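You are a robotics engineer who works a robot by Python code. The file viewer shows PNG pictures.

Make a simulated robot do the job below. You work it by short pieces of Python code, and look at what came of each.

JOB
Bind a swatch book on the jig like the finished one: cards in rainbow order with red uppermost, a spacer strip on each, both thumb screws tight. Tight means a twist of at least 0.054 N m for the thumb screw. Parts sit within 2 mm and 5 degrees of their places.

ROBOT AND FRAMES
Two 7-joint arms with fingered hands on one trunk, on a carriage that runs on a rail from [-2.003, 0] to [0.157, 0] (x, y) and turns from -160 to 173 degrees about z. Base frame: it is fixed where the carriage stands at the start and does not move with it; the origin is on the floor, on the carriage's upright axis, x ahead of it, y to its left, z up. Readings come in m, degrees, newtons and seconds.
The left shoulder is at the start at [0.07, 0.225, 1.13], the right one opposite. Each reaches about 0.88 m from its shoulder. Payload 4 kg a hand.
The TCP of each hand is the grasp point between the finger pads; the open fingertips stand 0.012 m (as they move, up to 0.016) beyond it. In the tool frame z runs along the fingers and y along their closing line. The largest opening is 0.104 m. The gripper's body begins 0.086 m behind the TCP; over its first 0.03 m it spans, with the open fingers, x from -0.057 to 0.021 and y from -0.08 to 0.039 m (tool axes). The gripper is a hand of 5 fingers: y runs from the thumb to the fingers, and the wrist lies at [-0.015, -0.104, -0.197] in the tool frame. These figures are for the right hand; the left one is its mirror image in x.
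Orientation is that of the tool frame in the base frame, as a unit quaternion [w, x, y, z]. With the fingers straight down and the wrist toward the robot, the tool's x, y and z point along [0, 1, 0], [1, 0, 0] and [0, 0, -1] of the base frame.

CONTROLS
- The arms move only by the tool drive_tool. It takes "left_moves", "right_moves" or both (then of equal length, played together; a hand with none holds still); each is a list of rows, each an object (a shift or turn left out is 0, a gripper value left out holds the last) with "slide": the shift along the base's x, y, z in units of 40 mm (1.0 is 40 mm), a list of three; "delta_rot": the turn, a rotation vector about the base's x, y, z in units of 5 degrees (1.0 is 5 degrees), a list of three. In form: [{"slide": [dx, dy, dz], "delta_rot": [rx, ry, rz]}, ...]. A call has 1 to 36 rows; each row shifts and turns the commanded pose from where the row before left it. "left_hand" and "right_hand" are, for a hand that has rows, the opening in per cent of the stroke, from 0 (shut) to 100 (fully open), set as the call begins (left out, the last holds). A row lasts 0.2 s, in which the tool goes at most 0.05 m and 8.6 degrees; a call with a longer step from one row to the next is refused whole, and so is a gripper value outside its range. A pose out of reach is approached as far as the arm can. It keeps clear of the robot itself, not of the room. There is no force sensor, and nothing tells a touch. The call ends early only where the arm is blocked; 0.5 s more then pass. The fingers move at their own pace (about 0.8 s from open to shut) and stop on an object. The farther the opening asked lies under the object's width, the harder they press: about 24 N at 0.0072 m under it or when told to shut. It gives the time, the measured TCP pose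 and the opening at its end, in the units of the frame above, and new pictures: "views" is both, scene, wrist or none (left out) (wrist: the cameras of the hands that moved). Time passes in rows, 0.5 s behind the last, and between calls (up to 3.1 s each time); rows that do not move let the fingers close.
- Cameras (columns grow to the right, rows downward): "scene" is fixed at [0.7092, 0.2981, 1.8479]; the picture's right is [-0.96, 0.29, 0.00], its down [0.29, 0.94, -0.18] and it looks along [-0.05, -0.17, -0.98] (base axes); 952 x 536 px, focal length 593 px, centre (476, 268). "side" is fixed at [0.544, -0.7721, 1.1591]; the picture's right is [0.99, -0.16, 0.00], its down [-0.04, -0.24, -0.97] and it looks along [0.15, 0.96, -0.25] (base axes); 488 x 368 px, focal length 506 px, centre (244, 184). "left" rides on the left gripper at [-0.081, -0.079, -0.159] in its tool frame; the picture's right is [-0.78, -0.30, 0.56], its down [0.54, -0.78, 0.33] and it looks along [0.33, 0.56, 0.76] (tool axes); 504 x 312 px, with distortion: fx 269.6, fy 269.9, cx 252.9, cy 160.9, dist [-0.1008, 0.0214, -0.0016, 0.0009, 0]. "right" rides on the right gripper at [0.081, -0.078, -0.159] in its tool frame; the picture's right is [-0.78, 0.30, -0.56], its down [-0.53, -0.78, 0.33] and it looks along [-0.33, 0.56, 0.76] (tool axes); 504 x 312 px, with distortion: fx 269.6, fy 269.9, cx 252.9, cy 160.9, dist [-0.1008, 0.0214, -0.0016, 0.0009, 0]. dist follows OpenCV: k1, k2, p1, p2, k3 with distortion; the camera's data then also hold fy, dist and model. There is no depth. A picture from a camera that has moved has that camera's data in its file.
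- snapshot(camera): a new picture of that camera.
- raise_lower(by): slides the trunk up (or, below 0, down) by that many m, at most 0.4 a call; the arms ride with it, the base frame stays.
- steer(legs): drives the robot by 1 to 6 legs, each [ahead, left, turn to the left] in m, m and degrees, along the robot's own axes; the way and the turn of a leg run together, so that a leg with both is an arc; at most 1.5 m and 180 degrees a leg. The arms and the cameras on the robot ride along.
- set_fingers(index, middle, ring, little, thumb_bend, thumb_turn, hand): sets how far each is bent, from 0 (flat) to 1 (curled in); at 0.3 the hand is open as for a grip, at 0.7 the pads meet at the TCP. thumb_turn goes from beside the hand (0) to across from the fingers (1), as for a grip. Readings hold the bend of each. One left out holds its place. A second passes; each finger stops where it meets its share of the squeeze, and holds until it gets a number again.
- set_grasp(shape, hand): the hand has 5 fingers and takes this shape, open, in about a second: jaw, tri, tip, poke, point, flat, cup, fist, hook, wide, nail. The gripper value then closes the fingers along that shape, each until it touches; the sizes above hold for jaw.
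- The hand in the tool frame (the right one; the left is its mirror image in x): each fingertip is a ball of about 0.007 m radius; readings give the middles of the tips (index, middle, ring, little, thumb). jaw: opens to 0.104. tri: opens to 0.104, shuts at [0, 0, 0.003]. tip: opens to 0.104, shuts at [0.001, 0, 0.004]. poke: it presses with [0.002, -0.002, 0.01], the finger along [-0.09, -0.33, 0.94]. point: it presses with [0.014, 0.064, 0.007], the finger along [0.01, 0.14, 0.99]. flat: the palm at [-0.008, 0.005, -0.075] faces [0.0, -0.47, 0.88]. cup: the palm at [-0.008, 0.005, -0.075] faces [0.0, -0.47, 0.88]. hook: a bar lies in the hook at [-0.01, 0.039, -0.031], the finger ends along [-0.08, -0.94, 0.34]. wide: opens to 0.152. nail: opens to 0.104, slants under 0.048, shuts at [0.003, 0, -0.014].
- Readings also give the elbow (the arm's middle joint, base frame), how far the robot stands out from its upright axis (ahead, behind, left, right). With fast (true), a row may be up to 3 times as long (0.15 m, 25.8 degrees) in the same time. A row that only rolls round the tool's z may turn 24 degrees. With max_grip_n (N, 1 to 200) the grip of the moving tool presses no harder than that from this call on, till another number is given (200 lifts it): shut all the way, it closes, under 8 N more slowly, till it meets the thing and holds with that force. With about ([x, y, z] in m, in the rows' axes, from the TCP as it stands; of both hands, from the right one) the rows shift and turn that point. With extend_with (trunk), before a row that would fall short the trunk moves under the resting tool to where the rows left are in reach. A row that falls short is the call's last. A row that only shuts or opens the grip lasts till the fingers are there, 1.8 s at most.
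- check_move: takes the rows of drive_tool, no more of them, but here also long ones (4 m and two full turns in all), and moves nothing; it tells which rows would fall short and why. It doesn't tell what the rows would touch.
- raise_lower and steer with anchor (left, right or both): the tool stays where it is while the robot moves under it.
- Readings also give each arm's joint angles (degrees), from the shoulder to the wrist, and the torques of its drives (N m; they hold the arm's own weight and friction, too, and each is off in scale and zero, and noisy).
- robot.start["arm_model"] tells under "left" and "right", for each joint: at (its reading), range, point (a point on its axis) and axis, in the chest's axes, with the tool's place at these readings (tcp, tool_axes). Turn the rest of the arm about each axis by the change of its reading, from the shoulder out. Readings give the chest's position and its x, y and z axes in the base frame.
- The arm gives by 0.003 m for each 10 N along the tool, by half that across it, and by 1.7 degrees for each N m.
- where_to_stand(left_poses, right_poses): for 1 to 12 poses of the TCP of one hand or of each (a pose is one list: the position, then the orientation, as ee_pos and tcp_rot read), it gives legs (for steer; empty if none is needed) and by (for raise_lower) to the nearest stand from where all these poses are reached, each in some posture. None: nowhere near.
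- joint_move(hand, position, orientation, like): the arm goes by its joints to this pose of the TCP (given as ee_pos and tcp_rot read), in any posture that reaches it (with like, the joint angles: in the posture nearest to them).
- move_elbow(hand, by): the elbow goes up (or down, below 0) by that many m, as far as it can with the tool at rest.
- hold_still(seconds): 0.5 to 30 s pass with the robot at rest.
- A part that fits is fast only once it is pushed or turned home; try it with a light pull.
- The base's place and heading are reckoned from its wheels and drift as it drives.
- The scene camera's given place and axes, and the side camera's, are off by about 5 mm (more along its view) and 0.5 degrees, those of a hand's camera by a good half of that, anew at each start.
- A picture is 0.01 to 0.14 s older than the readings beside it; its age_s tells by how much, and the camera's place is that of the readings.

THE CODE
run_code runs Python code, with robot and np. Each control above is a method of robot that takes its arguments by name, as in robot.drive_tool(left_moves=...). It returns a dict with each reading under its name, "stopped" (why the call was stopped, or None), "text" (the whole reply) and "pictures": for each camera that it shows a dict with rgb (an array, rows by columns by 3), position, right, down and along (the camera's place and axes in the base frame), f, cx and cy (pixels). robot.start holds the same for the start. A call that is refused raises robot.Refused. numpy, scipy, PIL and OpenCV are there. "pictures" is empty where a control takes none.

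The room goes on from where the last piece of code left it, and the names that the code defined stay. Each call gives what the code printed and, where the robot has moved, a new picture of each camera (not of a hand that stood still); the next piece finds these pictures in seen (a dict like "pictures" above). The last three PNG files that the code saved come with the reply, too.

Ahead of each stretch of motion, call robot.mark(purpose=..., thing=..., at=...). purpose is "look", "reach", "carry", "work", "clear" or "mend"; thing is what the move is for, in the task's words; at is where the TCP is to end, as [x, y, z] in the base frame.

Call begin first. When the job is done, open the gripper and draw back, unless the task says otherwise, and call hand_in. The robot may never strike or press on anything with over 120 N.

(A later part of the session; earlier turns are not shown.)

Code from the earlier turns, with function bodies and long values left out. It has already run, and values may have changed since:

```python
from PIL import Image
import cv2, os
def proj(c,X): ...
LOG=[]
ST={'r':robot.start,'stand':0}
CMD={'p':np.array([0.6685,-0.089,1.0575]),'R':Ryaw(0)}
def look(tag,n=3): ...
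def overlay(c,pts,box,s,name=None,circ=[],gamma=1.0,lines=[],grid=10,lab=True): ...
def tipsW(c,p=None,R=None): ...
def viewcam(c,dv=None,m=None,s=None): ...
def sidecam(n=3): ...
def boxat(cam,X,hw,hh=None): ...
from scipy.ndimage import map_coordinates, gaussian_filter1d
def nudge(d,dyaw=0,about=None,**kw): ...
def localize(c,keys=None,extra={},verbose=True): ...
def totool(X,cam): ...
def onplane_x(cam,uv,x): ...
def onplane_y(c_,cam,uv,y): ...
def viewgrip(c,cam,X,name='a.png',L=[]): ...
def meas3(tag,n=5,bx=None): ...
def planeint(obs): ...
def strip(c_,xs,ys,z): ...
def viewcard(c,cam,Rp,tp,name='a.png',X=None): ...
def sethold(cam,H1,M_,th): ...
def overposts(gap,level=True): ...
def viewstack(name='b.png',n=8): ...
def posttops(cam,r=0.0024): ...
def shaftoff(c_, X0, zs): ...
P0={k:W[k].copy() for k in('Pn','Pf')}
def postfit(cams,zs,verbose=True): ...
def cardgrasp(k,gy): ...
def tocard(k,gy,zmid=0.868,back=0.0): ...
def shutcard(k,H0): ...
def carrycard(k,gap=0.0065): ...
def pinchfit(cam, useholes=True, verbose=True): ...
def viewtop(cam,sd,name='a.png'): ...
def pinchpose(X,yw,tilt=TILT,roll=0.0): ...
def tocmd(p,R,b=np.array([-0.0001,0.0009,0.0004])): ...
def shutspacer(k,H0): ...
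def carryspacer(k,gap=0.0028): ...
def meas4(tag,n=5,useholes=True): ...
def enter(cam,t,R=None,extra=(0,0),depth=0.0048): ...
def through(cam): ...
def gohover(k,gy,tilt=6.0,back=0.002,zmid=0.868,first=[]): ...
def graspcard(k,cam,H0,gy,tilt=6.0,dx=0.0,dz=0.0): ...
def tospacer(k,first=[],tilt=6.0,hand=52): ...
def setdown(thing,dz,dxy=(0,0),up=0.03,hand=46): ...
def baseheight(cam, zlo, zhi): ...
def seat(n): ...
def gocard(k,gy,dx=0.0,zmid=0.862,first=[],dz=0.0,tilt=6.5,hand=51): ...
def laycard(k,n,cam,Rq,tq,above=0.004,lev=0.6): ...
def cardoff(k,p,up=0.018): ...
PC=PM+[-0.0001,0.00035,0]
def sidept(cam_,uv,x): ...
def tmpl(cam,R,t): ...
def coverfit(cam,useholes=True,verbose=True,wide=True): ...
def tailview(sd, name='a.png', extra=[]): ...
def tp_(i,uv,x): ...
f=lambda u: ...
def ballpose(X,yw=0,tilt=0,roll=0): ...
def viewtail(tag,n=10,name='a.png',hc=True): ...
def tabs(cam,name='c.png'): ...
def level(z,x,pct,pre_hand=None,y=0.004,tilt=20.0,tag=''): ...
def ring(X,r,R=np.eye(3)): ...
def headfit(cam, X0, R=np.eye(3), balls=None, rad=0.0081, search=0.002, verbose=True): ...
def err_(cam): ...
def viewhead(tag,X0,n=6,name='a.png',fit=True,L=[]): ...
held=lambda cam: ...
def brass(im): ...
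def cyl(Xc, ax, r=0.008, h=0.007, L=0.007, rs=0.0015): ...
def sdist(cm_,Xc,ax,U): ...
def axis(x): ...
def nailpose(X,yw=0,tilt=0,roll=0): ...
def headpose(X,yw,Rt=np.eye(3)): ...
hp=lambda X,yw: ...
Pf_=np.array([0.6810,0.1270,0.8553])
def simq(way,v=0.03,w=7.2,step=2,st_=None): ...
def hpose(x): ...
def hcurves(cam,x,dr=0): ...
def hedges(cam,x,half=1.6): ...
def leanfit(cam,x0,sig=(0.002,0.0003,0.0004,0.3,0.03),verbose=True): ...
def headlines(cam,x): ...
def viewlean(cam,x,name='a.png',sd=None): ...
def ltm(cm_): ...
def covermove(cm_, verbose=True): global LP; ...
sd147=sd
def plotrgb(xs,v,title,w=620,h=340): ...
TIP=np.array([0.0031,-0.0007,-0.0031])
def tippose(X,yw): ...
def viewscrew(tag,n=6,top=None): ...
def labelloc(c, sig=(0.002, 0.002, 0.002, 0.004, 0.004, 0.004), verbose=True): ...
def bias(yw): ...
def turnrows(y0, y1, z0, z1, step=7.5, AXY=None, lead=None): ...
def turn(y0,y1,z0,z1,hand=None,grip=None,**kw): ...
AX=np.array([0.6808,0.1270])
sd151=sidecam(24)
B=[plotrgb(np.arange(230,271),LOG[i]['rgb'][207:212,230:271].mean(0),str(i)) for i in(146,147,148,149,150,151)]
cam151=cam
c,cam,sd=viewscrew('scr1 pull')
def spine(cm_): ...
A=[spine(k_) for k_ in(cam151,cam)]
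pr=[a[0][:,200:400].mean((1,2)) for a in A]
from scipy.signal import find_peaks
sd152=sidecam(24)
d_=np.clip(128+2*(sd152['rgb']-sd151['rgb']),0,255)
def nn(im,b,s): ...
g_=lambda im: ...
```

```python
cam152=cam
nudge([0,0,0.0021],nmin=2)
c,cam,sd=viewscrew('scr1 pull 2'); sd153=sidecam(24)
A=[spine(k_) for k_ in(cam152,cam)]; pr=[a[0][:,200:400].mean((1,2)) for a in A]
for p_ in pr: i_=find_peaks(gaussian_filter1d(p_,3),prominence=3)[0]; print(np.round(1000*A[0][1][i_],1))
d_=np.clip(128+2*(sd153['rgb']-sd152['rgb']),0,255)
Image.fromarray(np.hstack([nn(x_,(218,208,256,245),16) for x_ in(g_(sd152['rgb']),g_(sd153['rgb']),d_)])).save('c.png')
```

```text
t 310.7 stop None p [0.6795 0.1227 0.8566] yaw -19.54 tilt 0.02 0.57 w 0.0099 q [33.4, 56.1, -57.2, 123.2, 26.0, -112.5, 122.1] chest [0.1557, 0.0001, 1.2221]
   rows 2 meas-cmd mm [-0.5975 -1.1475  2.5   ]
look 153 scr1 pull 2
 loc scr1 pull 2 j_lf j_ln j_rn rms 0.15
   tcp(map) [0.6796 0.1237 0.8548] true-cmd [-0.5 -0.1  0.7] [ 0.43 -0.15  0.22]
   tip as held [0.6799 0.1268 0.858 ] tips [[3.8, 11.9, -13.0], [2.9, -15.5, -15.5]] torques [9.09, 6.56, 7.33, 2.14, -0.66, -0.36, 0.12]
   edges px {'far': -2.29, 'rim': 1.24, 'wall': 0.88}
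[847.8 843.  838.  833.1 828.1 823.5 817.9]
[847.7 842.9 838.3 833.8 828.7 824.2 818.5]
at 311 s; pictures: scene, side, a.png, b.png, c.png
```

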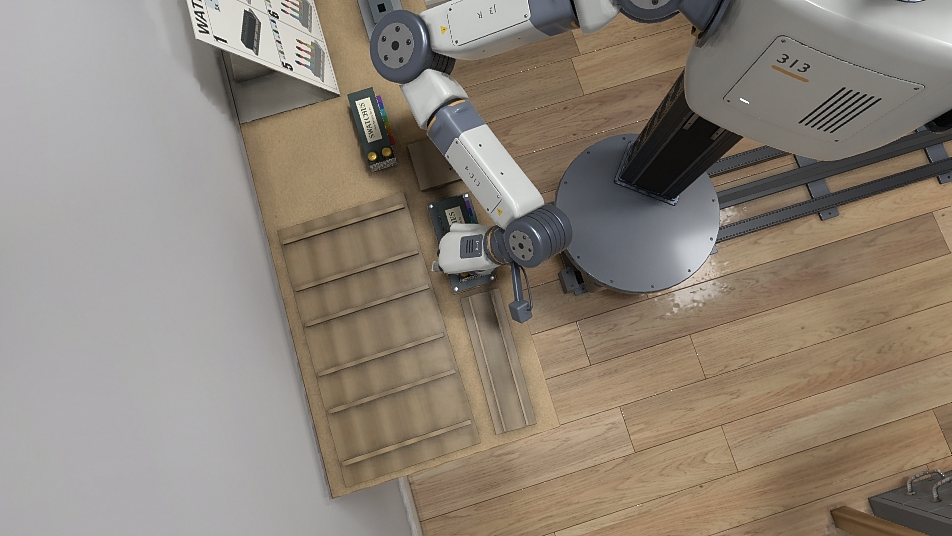

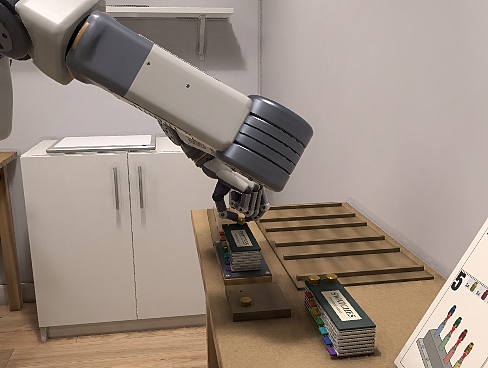

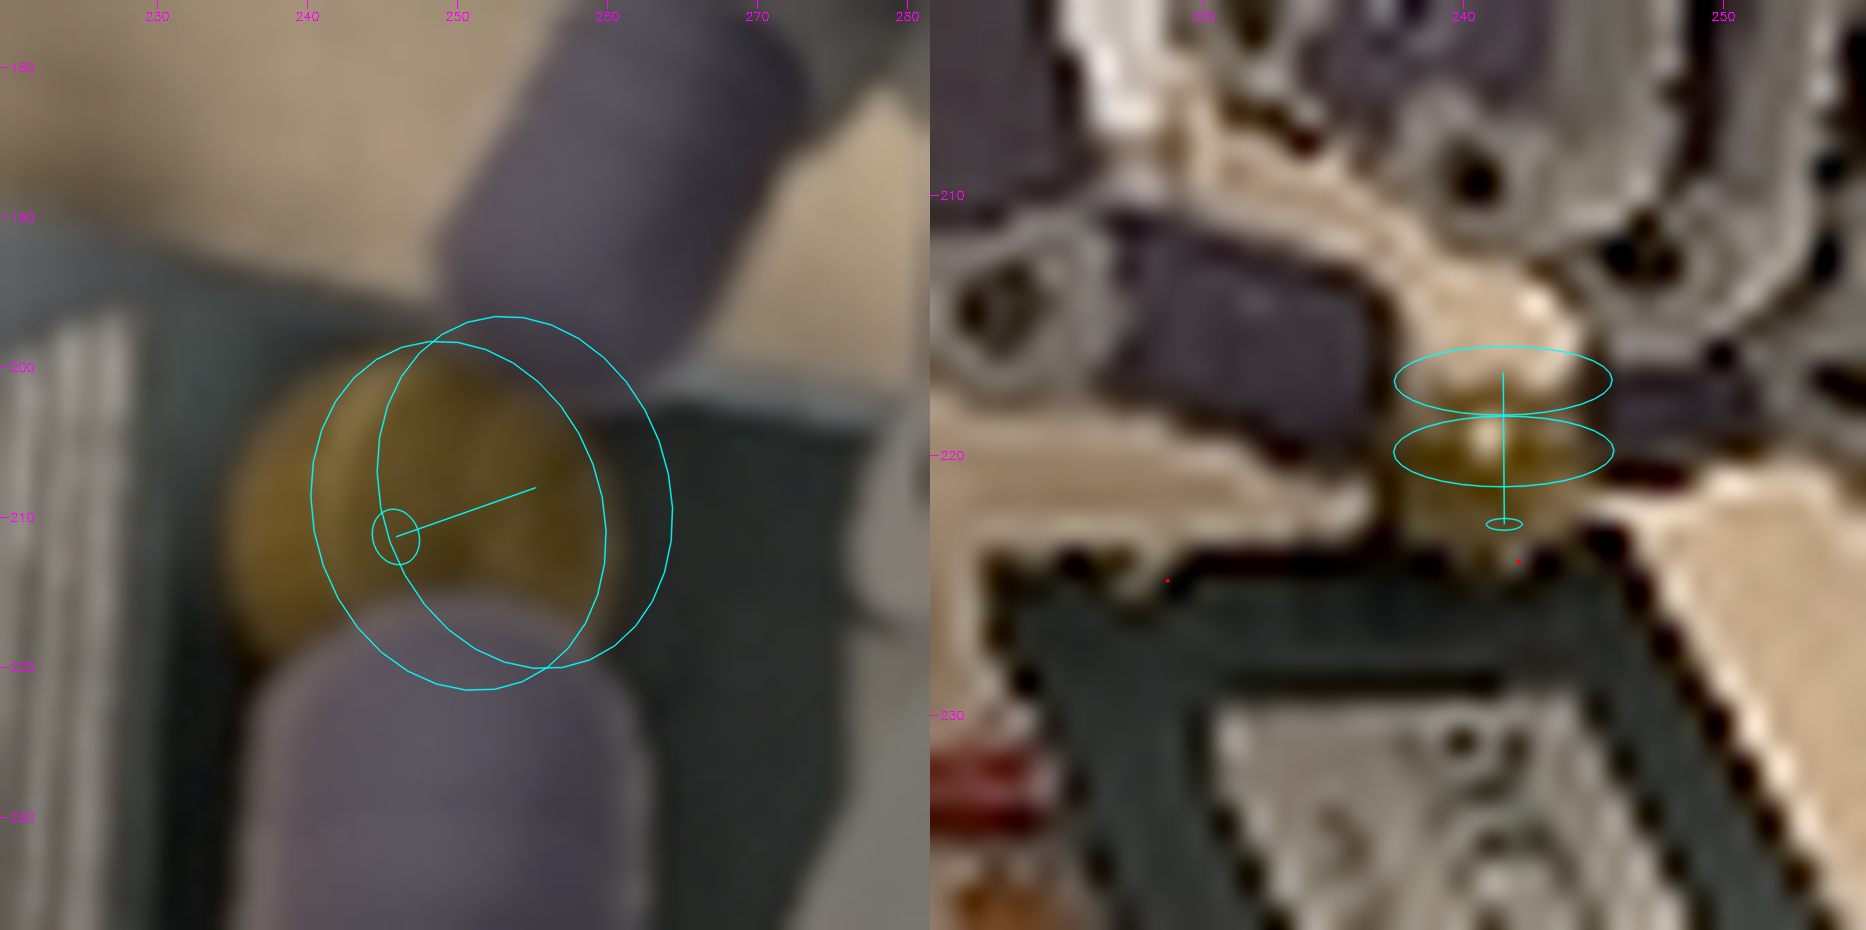

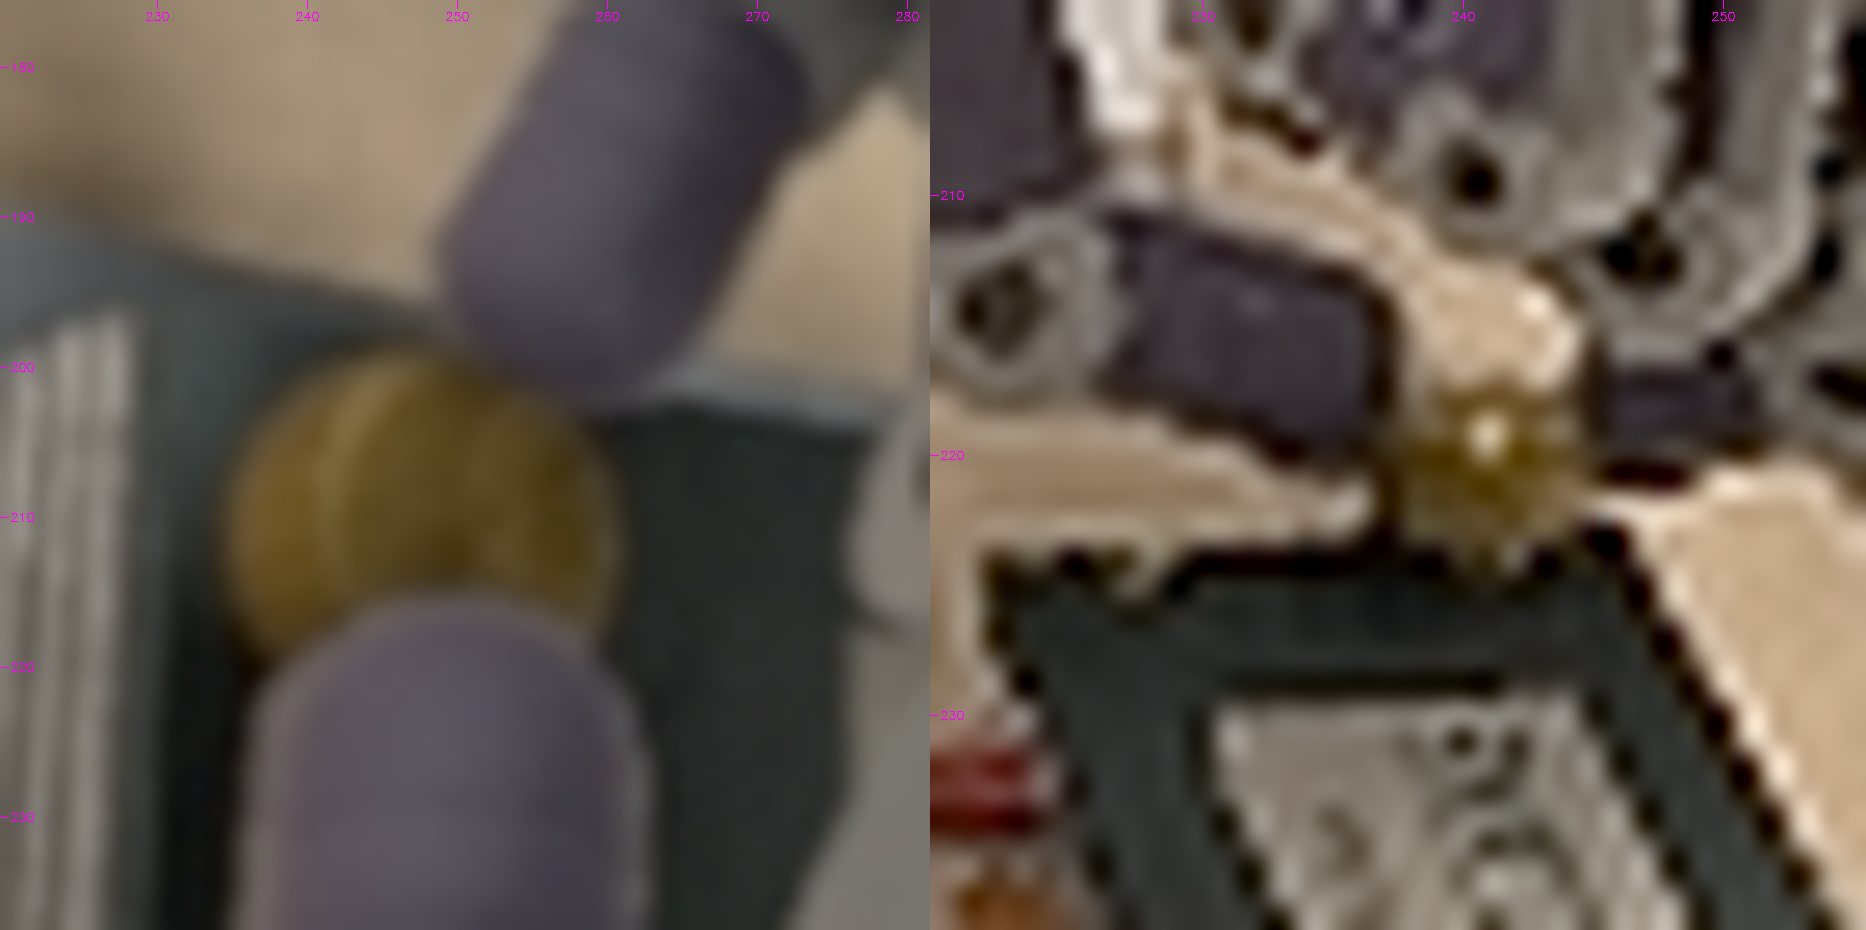

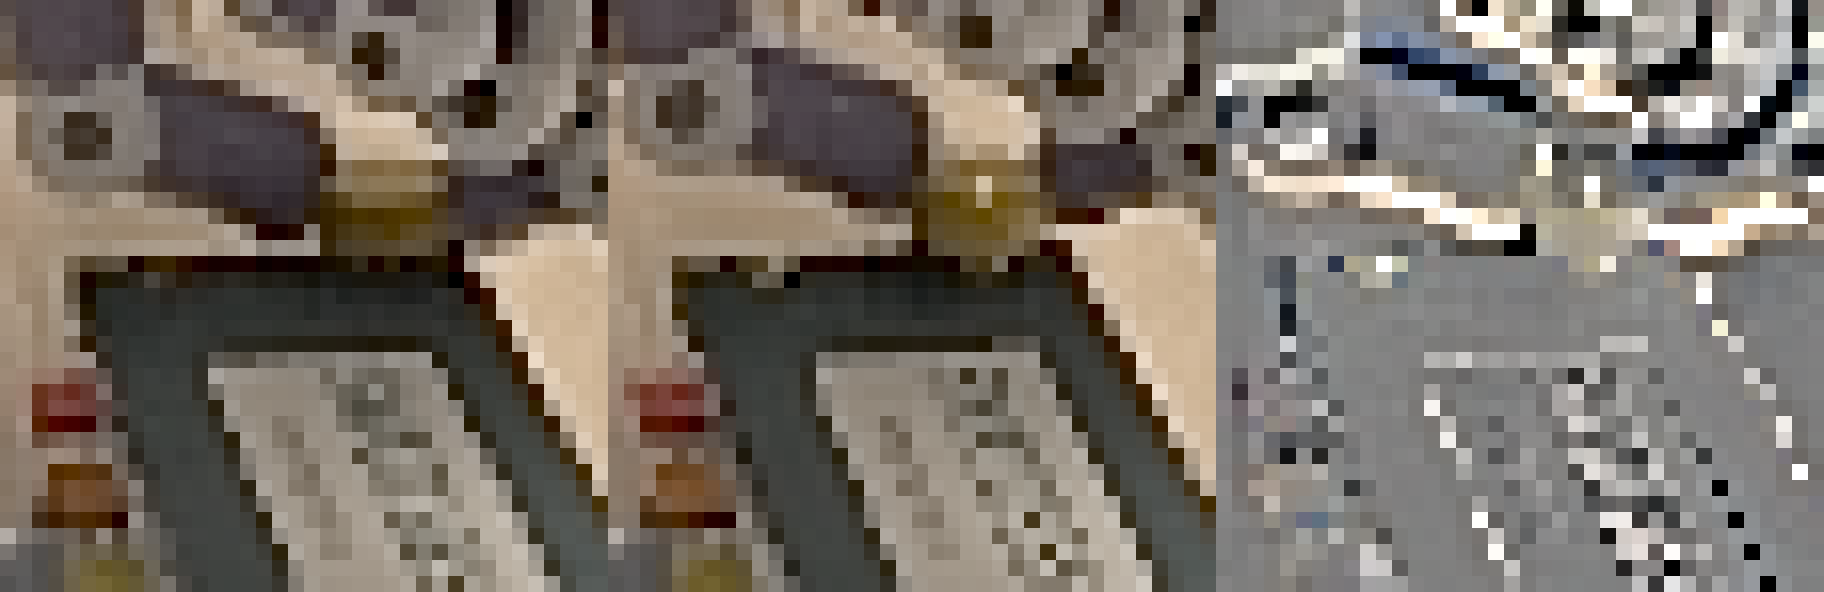

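```python
c,cam,sd=viewscrew('resume')
Image.fromarray(cv2.resize(np.clip(cam['rgb'],0,255).astype(np.uint8),None,fx=3,fy=3,interpolation=cv2.INTER_CUBIC)).save('c.png')
print(CMD, ST['r']['right_joints'] if 'right_joints' in ST['r'] else list(ST['r'].keys()))
```

```text
look 154 resume
 loc resume j_lf j_ln j_rn rms 0.15
   tcp(map) [0.6796 0.1237 0.8548] true-cmd [-0.5 -0.1  0.7] [ 0.43 -0.15  0.22]
   tip as held [0.68   0.1268 0.8579] tips [[3.8, 11.9, -13.0], [2.9, -15.5, -15.5]] torques [9.09, 6.56, 7.33, 2.14, -0.66, -0.36, 0.12]
   edges px {'far': -2.04, 'rim': 1.17, 'wall': 0.81}
{'p': array([0.6801, 0.1238, 0.8541]), 'R': array([[ 0.342 ,  0.9397,  0.    ],
       [ 0.9397, -0.342 ,  0.    ],
       [ 0.    ,  0.    , -1.    ]])} ['stopped', 'text', 'clock', 'left_ee_pos', 'left_tcp_rot', 'left_width', 'left_shape', 'left_bend', 'left_fingertips', 'left_joint angles', 'left_joint torques', 'left_elbow', 'right_ee_pos', 'right_tcp_rot', 'right_width', 'right_shape', 'right_bend', 'right_fingertips', 'right_joint angles', 'right_joint torques', 'right_elbow', "right joints allow a turn about the tool's z of", 'trunk travel left (down, up)', 'robot x, y, heading', 'stands out', 'chest position', 'chest axes', 'pictures']
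at 311 s; pictures: a.png, b.png, c.png
```

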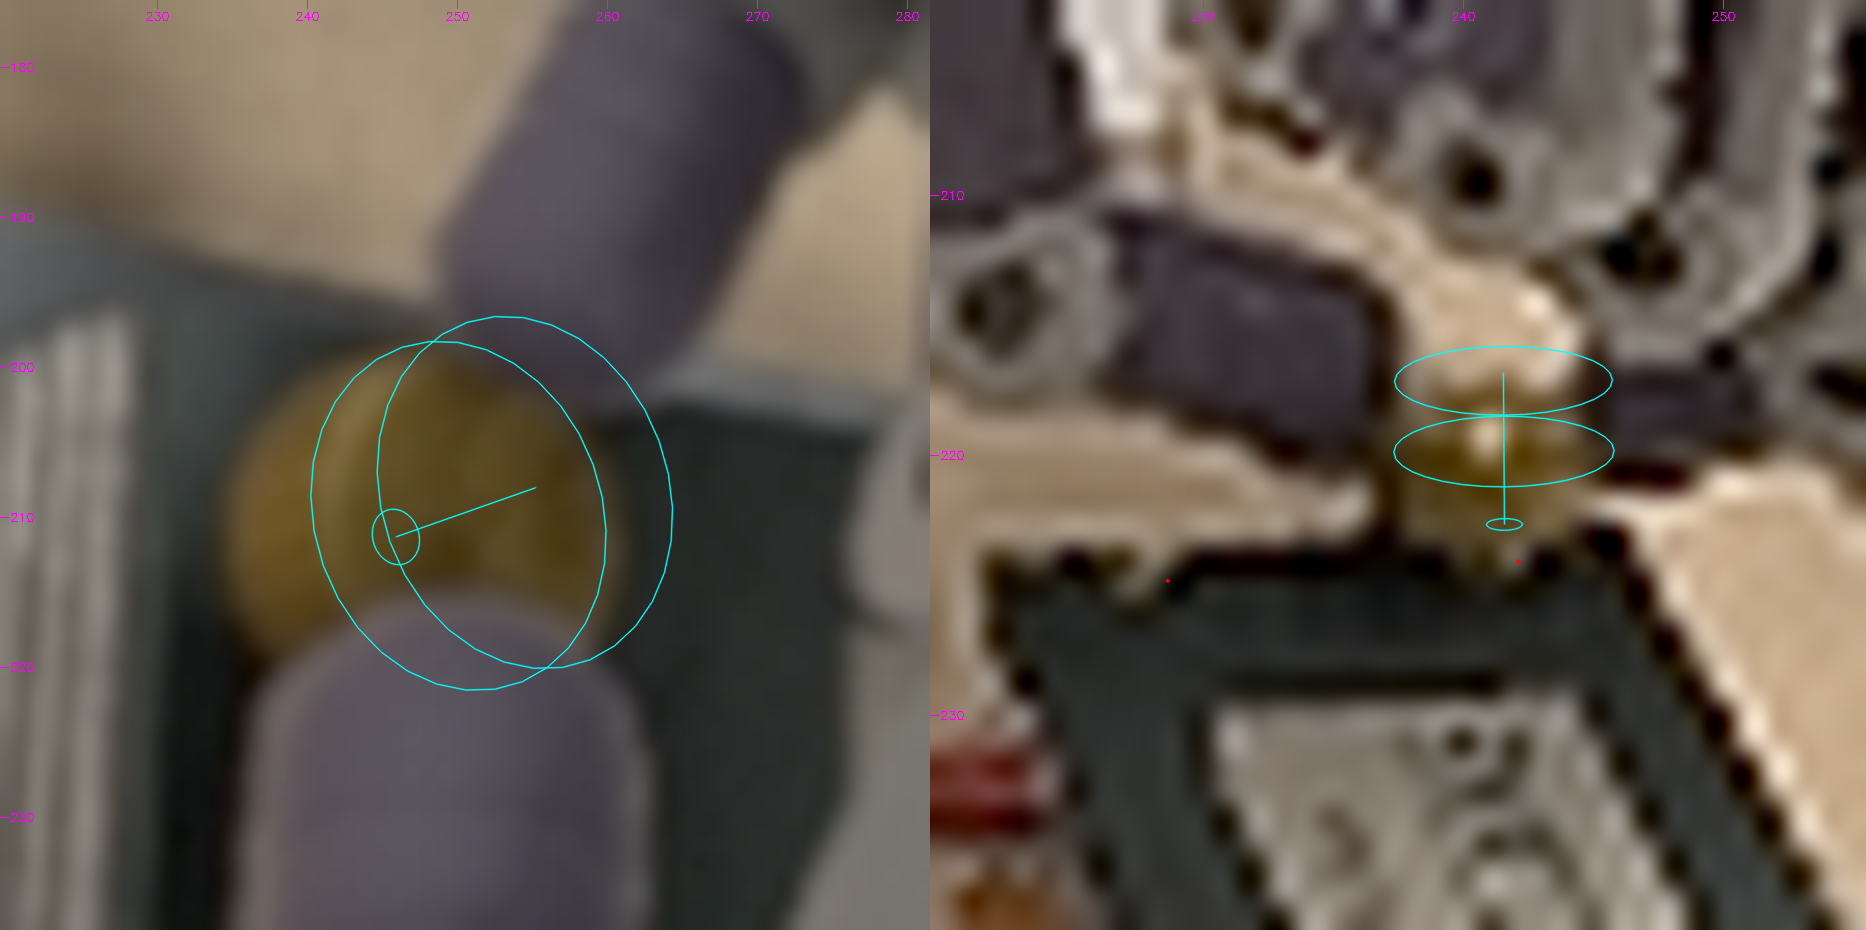

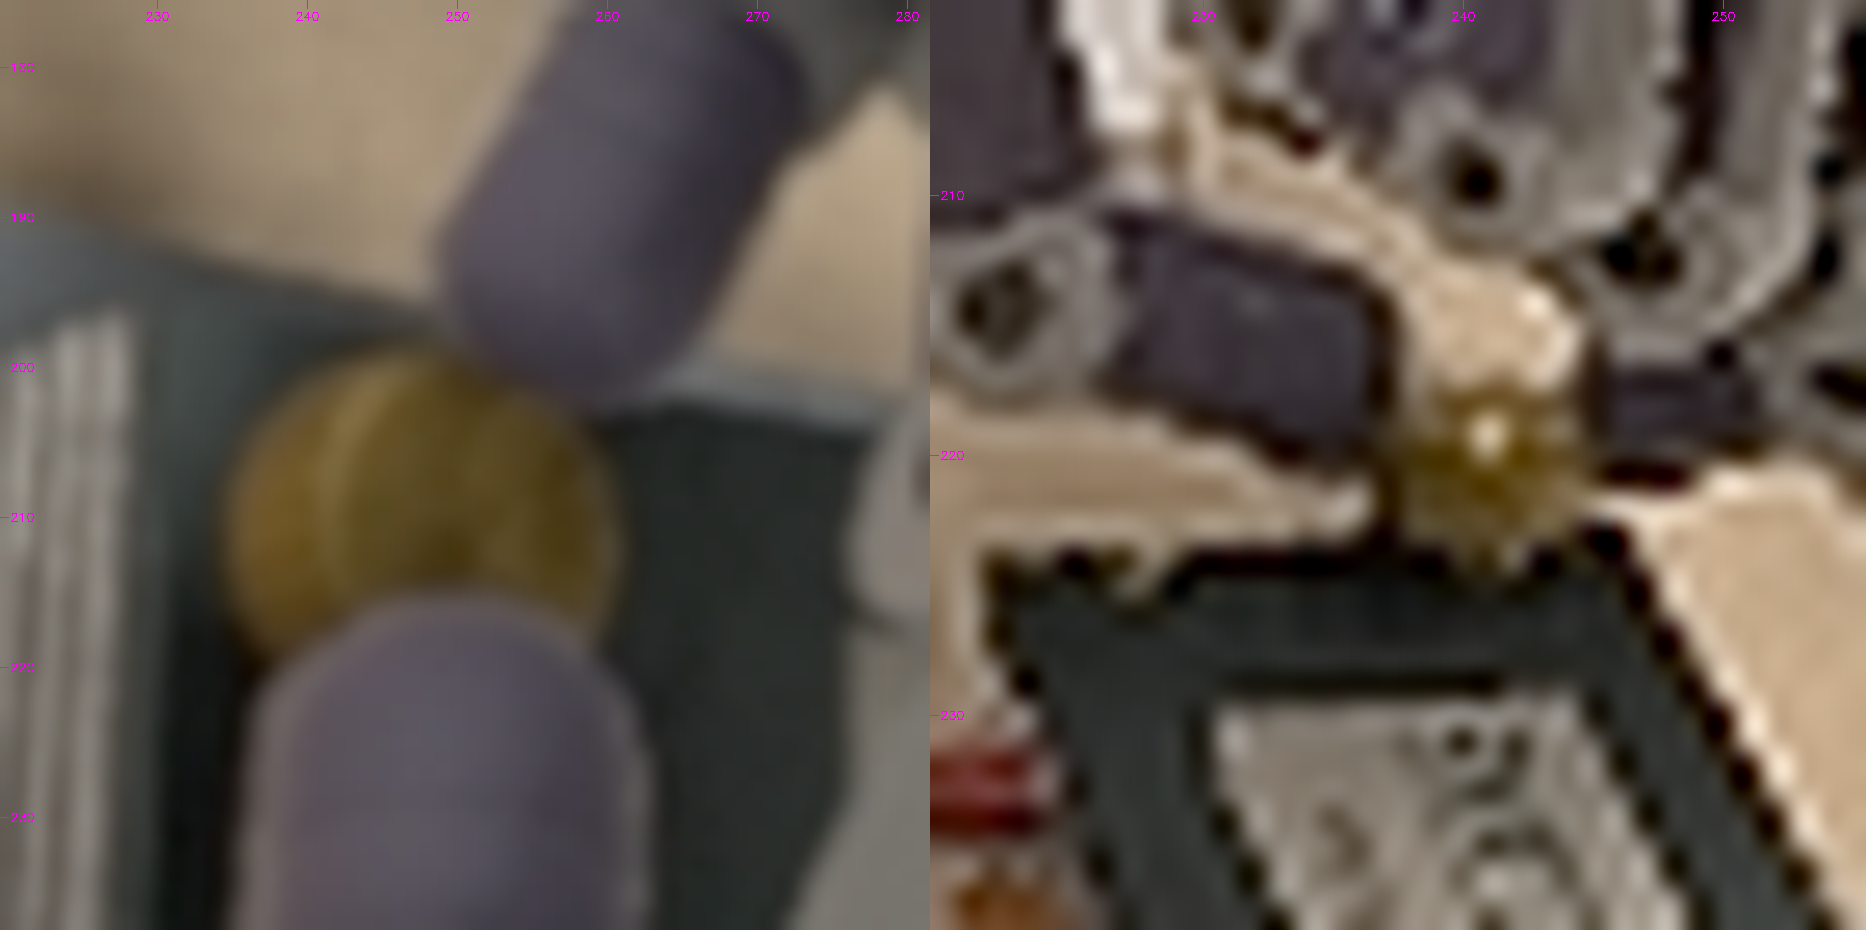

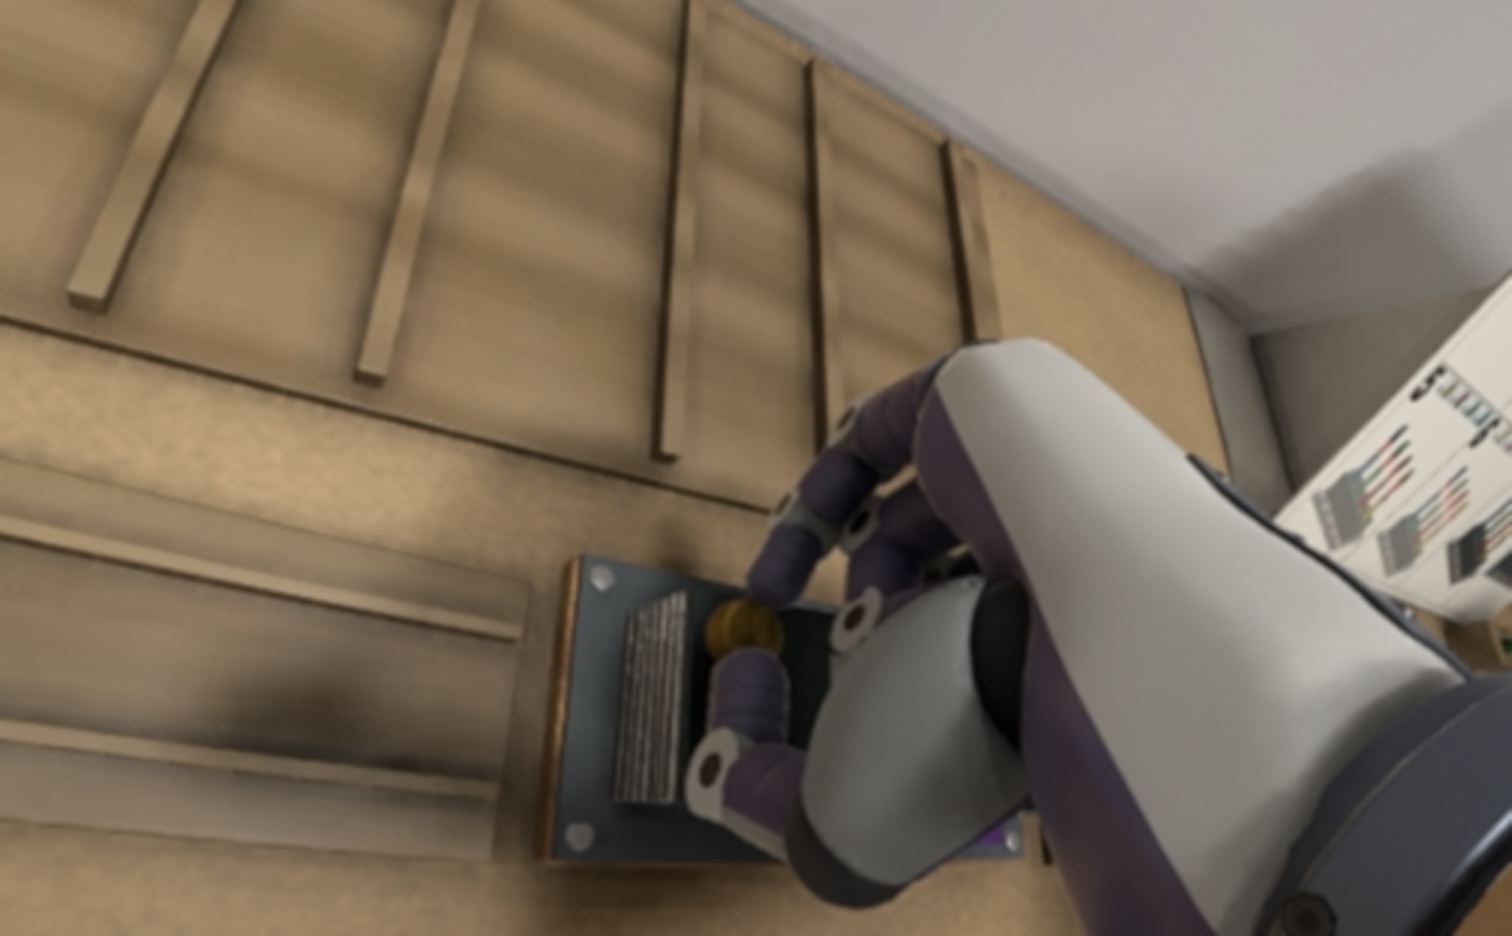

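```python
robot.mark(purpose='work',thing='first thumb screw',at=[0.681,0.124,0.852])
r=nudge([0.0017,-0.0003,-0.0022],nmin=2)
c,cam,sd=viewscrew('unloaded')
def spinepair(cams,name='c.png'):
    ims=[spine(k)[0] for k in cams]; im=np.hstack(ims); im=np.clip(255*(np.clip(im,0,255)/200)**0.7,0,255).astype(np.uint8); Image.fromarray(im).save(name)
prev=[l for l in LOG[-8:]]
print([(len(LOG)-8+i,l['tag']) for i,l in enumerate(prev)])
spinepair([viewcam(LOG[-4]),viewcam(LOG[-2]),cam])
```

```text
t 311.4 stop None p [0.6813 0.1232 0.8553] yaw -19.54 tilt 0.02 0.57 w 0.0101 q [33.3, 56.3, -57.1, 122.9, 26.0, -112.0, 121.9] chest [0.1551, -0.0, 1.2222]
   rows 2 meas-cmd mm [-0.4975 -0.3475  3.4   ]
look 155 unloaded
 loc unloaded j_lf j_ln j_rn rms 0.13
   tcp(map) [0.6813 0.1235 0.854 ] true-cmd [-0.5 -0.   2.1] [ 0.41 -0.14  0.25]
   tip as held [0.6817 0.1267 0.8571] tips [[3.7, 12.6, -13.3], [3.8, -13.4, -14.7]] torques [7.36, 7.46, 6.36, 1.53, -0.52, -0.19, 0.02]
   edges px {'far': -2.24, 'rim': 2.08, 'wall': 0.94}
[(148, 'scr1 over post'), (149, 'scr1 entered'), (150, 'scr1 yaw 90'), (151, 'scr1 yaw -20'), (152, 'scr1 pull'), (153, 'scr1 pull 2'), (154, 'resume'), (155, 'unloaded')]
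at 311 s; pictures: scene, side, a.png, b.png, c.png
```

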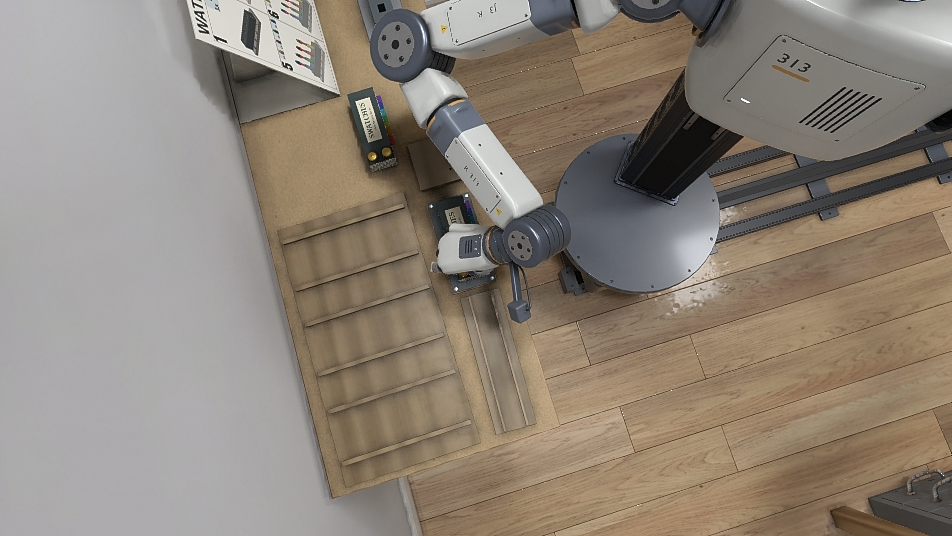

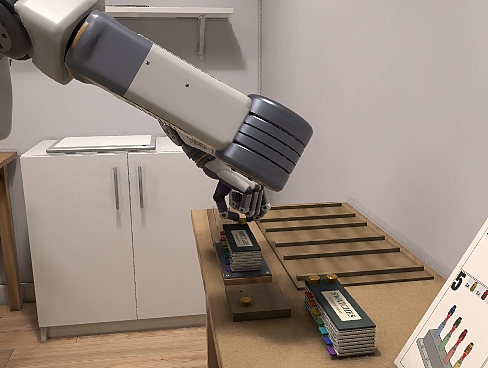

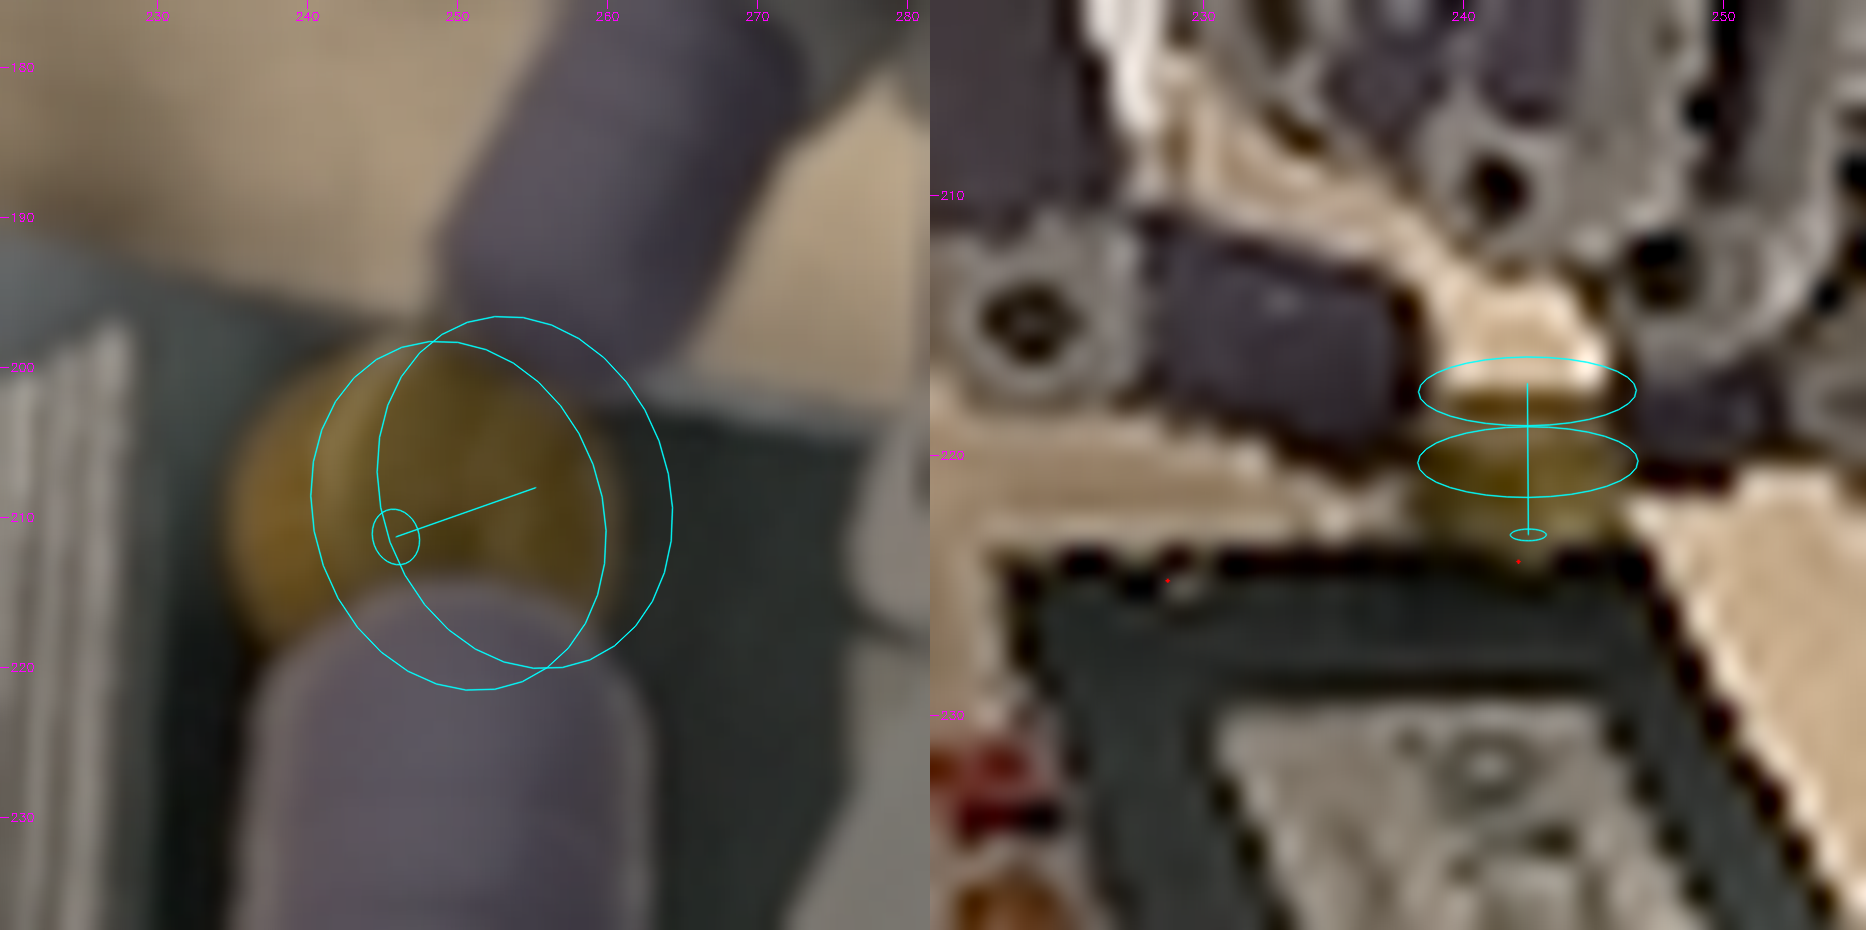

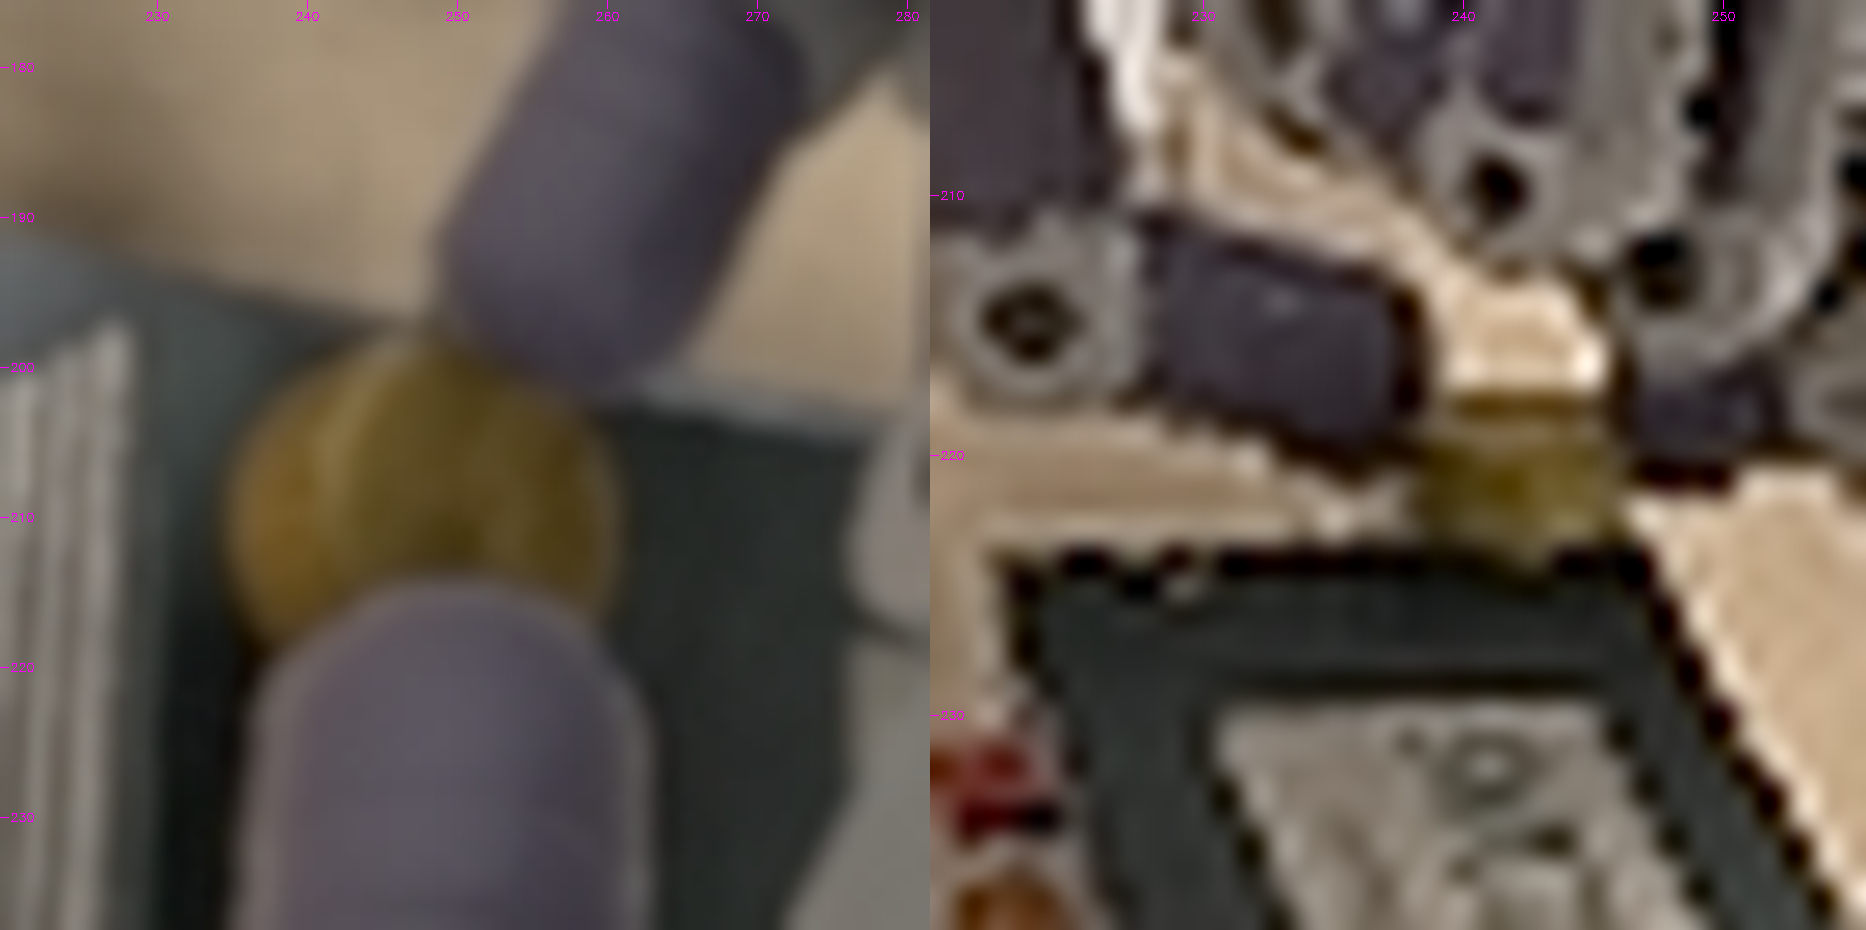

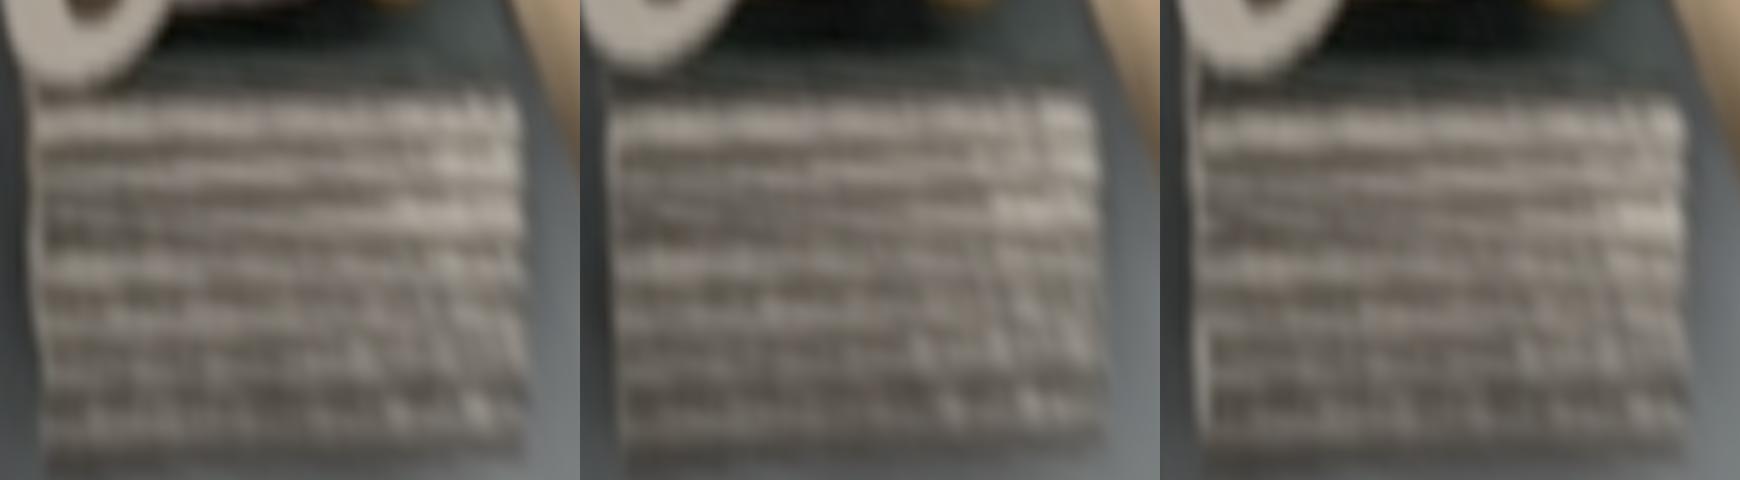

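```python
for l in LOG[140:156]:
    print(l['tag'],l['r']['right_width'],np.round(1000*np.array(l['r']['right_fingertips']),1)[[0,1,4]].tolist())
robot.mark(purpose='work',thing='first thumb screw',at=[0.681,0.130,0.8495])
try:
    r=turn(-20,180,0.8565,0.8528,hand=25,step=14,lead=[0.8565,0.8565])
except robot.Refused as e:
    print('refused',e)
```

```text
scr1 tipped 0.009 [[2.4, 5.8, 3.1], [-8.1, -3.2, -55.3], [1.2, -10.1, 1.8]]
scr1 let go 0.0339 [[0.1, 23.8, 3.5], [-9.2, -4.3, -48.2], [-0.4, -24.8, 2.9]]
nail over scr1 0.0263 [[1.5, 20.0, -14.6], [-9.2, -4.3, -48.2], [2.3, -21.1, -15.4]]
nails on block 0.0263 [[1.5, 20.0, -14.6], [-9.2, -4.3, -48.2], [2.3, -21.1, -15.4]]
scr1 nail gripped 0.0148 [[2.6, 13.4, -13.2], [-9.2, -4.3, -48.2], [2.3, -15.7, -14.9]]
scr1 up 4 0.011 [[2.4, 12.0, -12.4], [-9.3, -4.5, -54.6], [3.3, -14.7, -14.9]]
scr1 up 17 0.0109 [[2.4, 12.0, -12.4], [-9.0, -3.4, -56.5], [3.3, -14.7, -14.9]]
scr1 near post 0.0104 [[2.4, 12.0, -12.4], [-9.0, -3.4, -56.5], [2.9, -15.5, -15.5]]
scr1 over post 0.0104 [[2.4, 12.0, -12.4], [-9.0, -3.4, -56.5], [2.9, -15.5, -15.5]]
scr1 entered 0.0104 [[2.4, 12.0, -12.4], [-9.0, -3.4, -56.5], [2.9, -15.5, -15.5]]
scr1 yaw 90 0.0105 [[2.4, 12.0, -12.4], [-9.0, -3.4, -56.5], [2.9, -15.5, -15.5]]
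scr1 yaw -20 0.0108 [[3.9, 11.8, -14.1], [-9.0, -3.4, -56.5], [2.9, -15.5, -15.5]]
scr1 pull 0.0102 [[4.0, 12.1, -12.7], [-9.0, -3.4, -56.5], [2.9, -15.5, -15.5]]
scr1 pull 2 0.0099 [[3.8, 11.9, -13.0], [-9.0, -3.4, -56.5], [2.9, -15.5, -15.5]]
resume 0.0099 [[3.8, 11.9, -13.0], [-9.0, -3.4, -56.5], [2.9, -15.5, -15.5]]
unloaded 0.0101 [[3.7, 12.6, -13.3], [-9.0, -3.4, -56.5], [3.8, -13.4, -14.7]]
t 315.6 stop None p [0.68   0.1305 0.8512] yaw -179.68 tilt -0.16 0.32 w 0.026 q [51.7, 60.4, -66.6, 87.7, 108.1, -89.6, -107.7] chest [0.1567, -0.0001, 1.2246]
   rows 18 meas-cmd mm [0.6 0.5 1.8] [9.63, 5.8, 8.37, 1.39, 0.79, -0.18, 0.08]
at 316 s; pictures: scene, right, side
```

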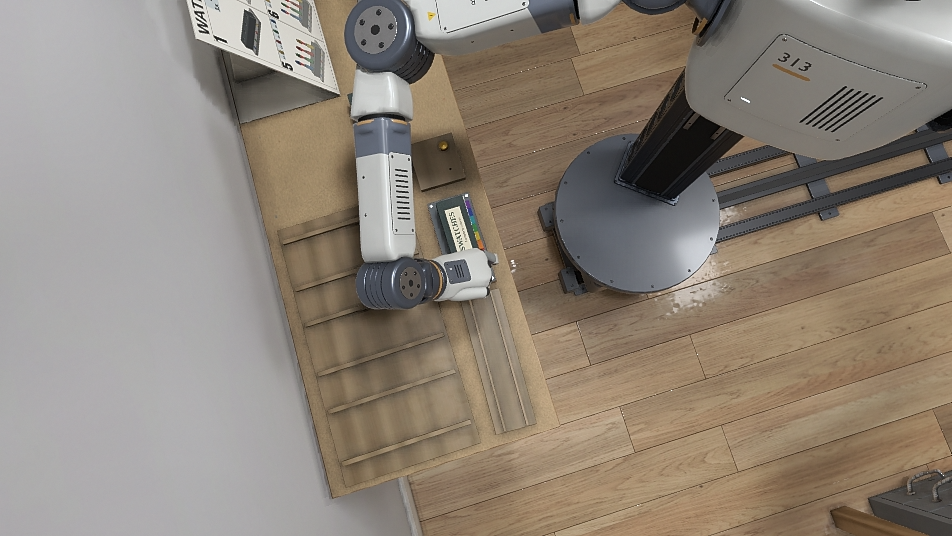

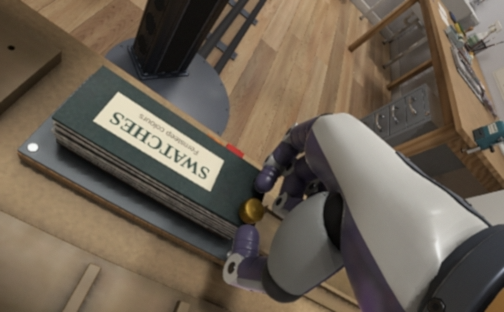

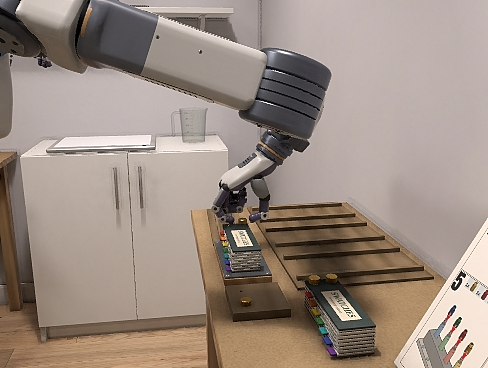

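```python
def viewfree(tag,z=0.8655,XY=None,n=6):
    XY=AX if XY is None else XY
    c=look(tag,n=n); cam=localize(c); sd=sidecam(8); T=tipsW(c,cam['tp'],cam['tR'])
    print('   balls',np.round(T[[0,4]],4).tolist(),'TIP',np.round(cam['tp']+cam['tR']@TIP,4))
    X=np.array([XY[0],XY[1],z]); LL=[ring(X-[0,0,0.0006],0.0079),ring(X-[0,0,0.007],0.008)]
    a=overlay(cam,{},boxat(cam,X-[0,0,0.003],31),15,None,gamma=0.65,lines=LL); b=overlay(sd,{'p':Pf_,'n':P0['Pn']},(220,203,256,239),26,None,gamma=0.7,lines=LL,lab=False); Image.fromarray(np.hstack([a[:930],b[:930]])).save('a.png')
    a=overlay(cam,{},boxat(cam,X-[0,0,0.003],31),15,None,gamma=0.65); b=overlay(sd,{},(220,203,256,239),26,None,gamma=0.7); Image.fromarray(np.hstack([a[:930],b[:930]])).save('b.png')
    return c,cam,sd
c,cam,sd=viewfree('free 180')
x=covermove(cam); k=labelloc(c)
print(PC)
```

```text
look 156 free 180
 loc free 180 j_rf rms 0.04
   tcp(map) [0.6793 0.1304 0.851 ] true-cmd [-0.1  0.4  1.6] [-0.25  0.15  0.08]
Traceback (most recent call last):
  File "code207", line 9, in <module>
    c,cam,sd=viewfree('free 180')
             ~~~~~~~~^^^^^^^^^^^^
  File "code207", line 4, in viewfree
    print('   balls',np.round(T[[0,4]],4).tolist(),'TIP',np.round(cam['tp']+cam['tR']@TIP,4))
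                              ~^^^^^^^
TypeError: list indices must be integers or slices, not list
at 316 s; pictures: none, as the robot has not moved
```

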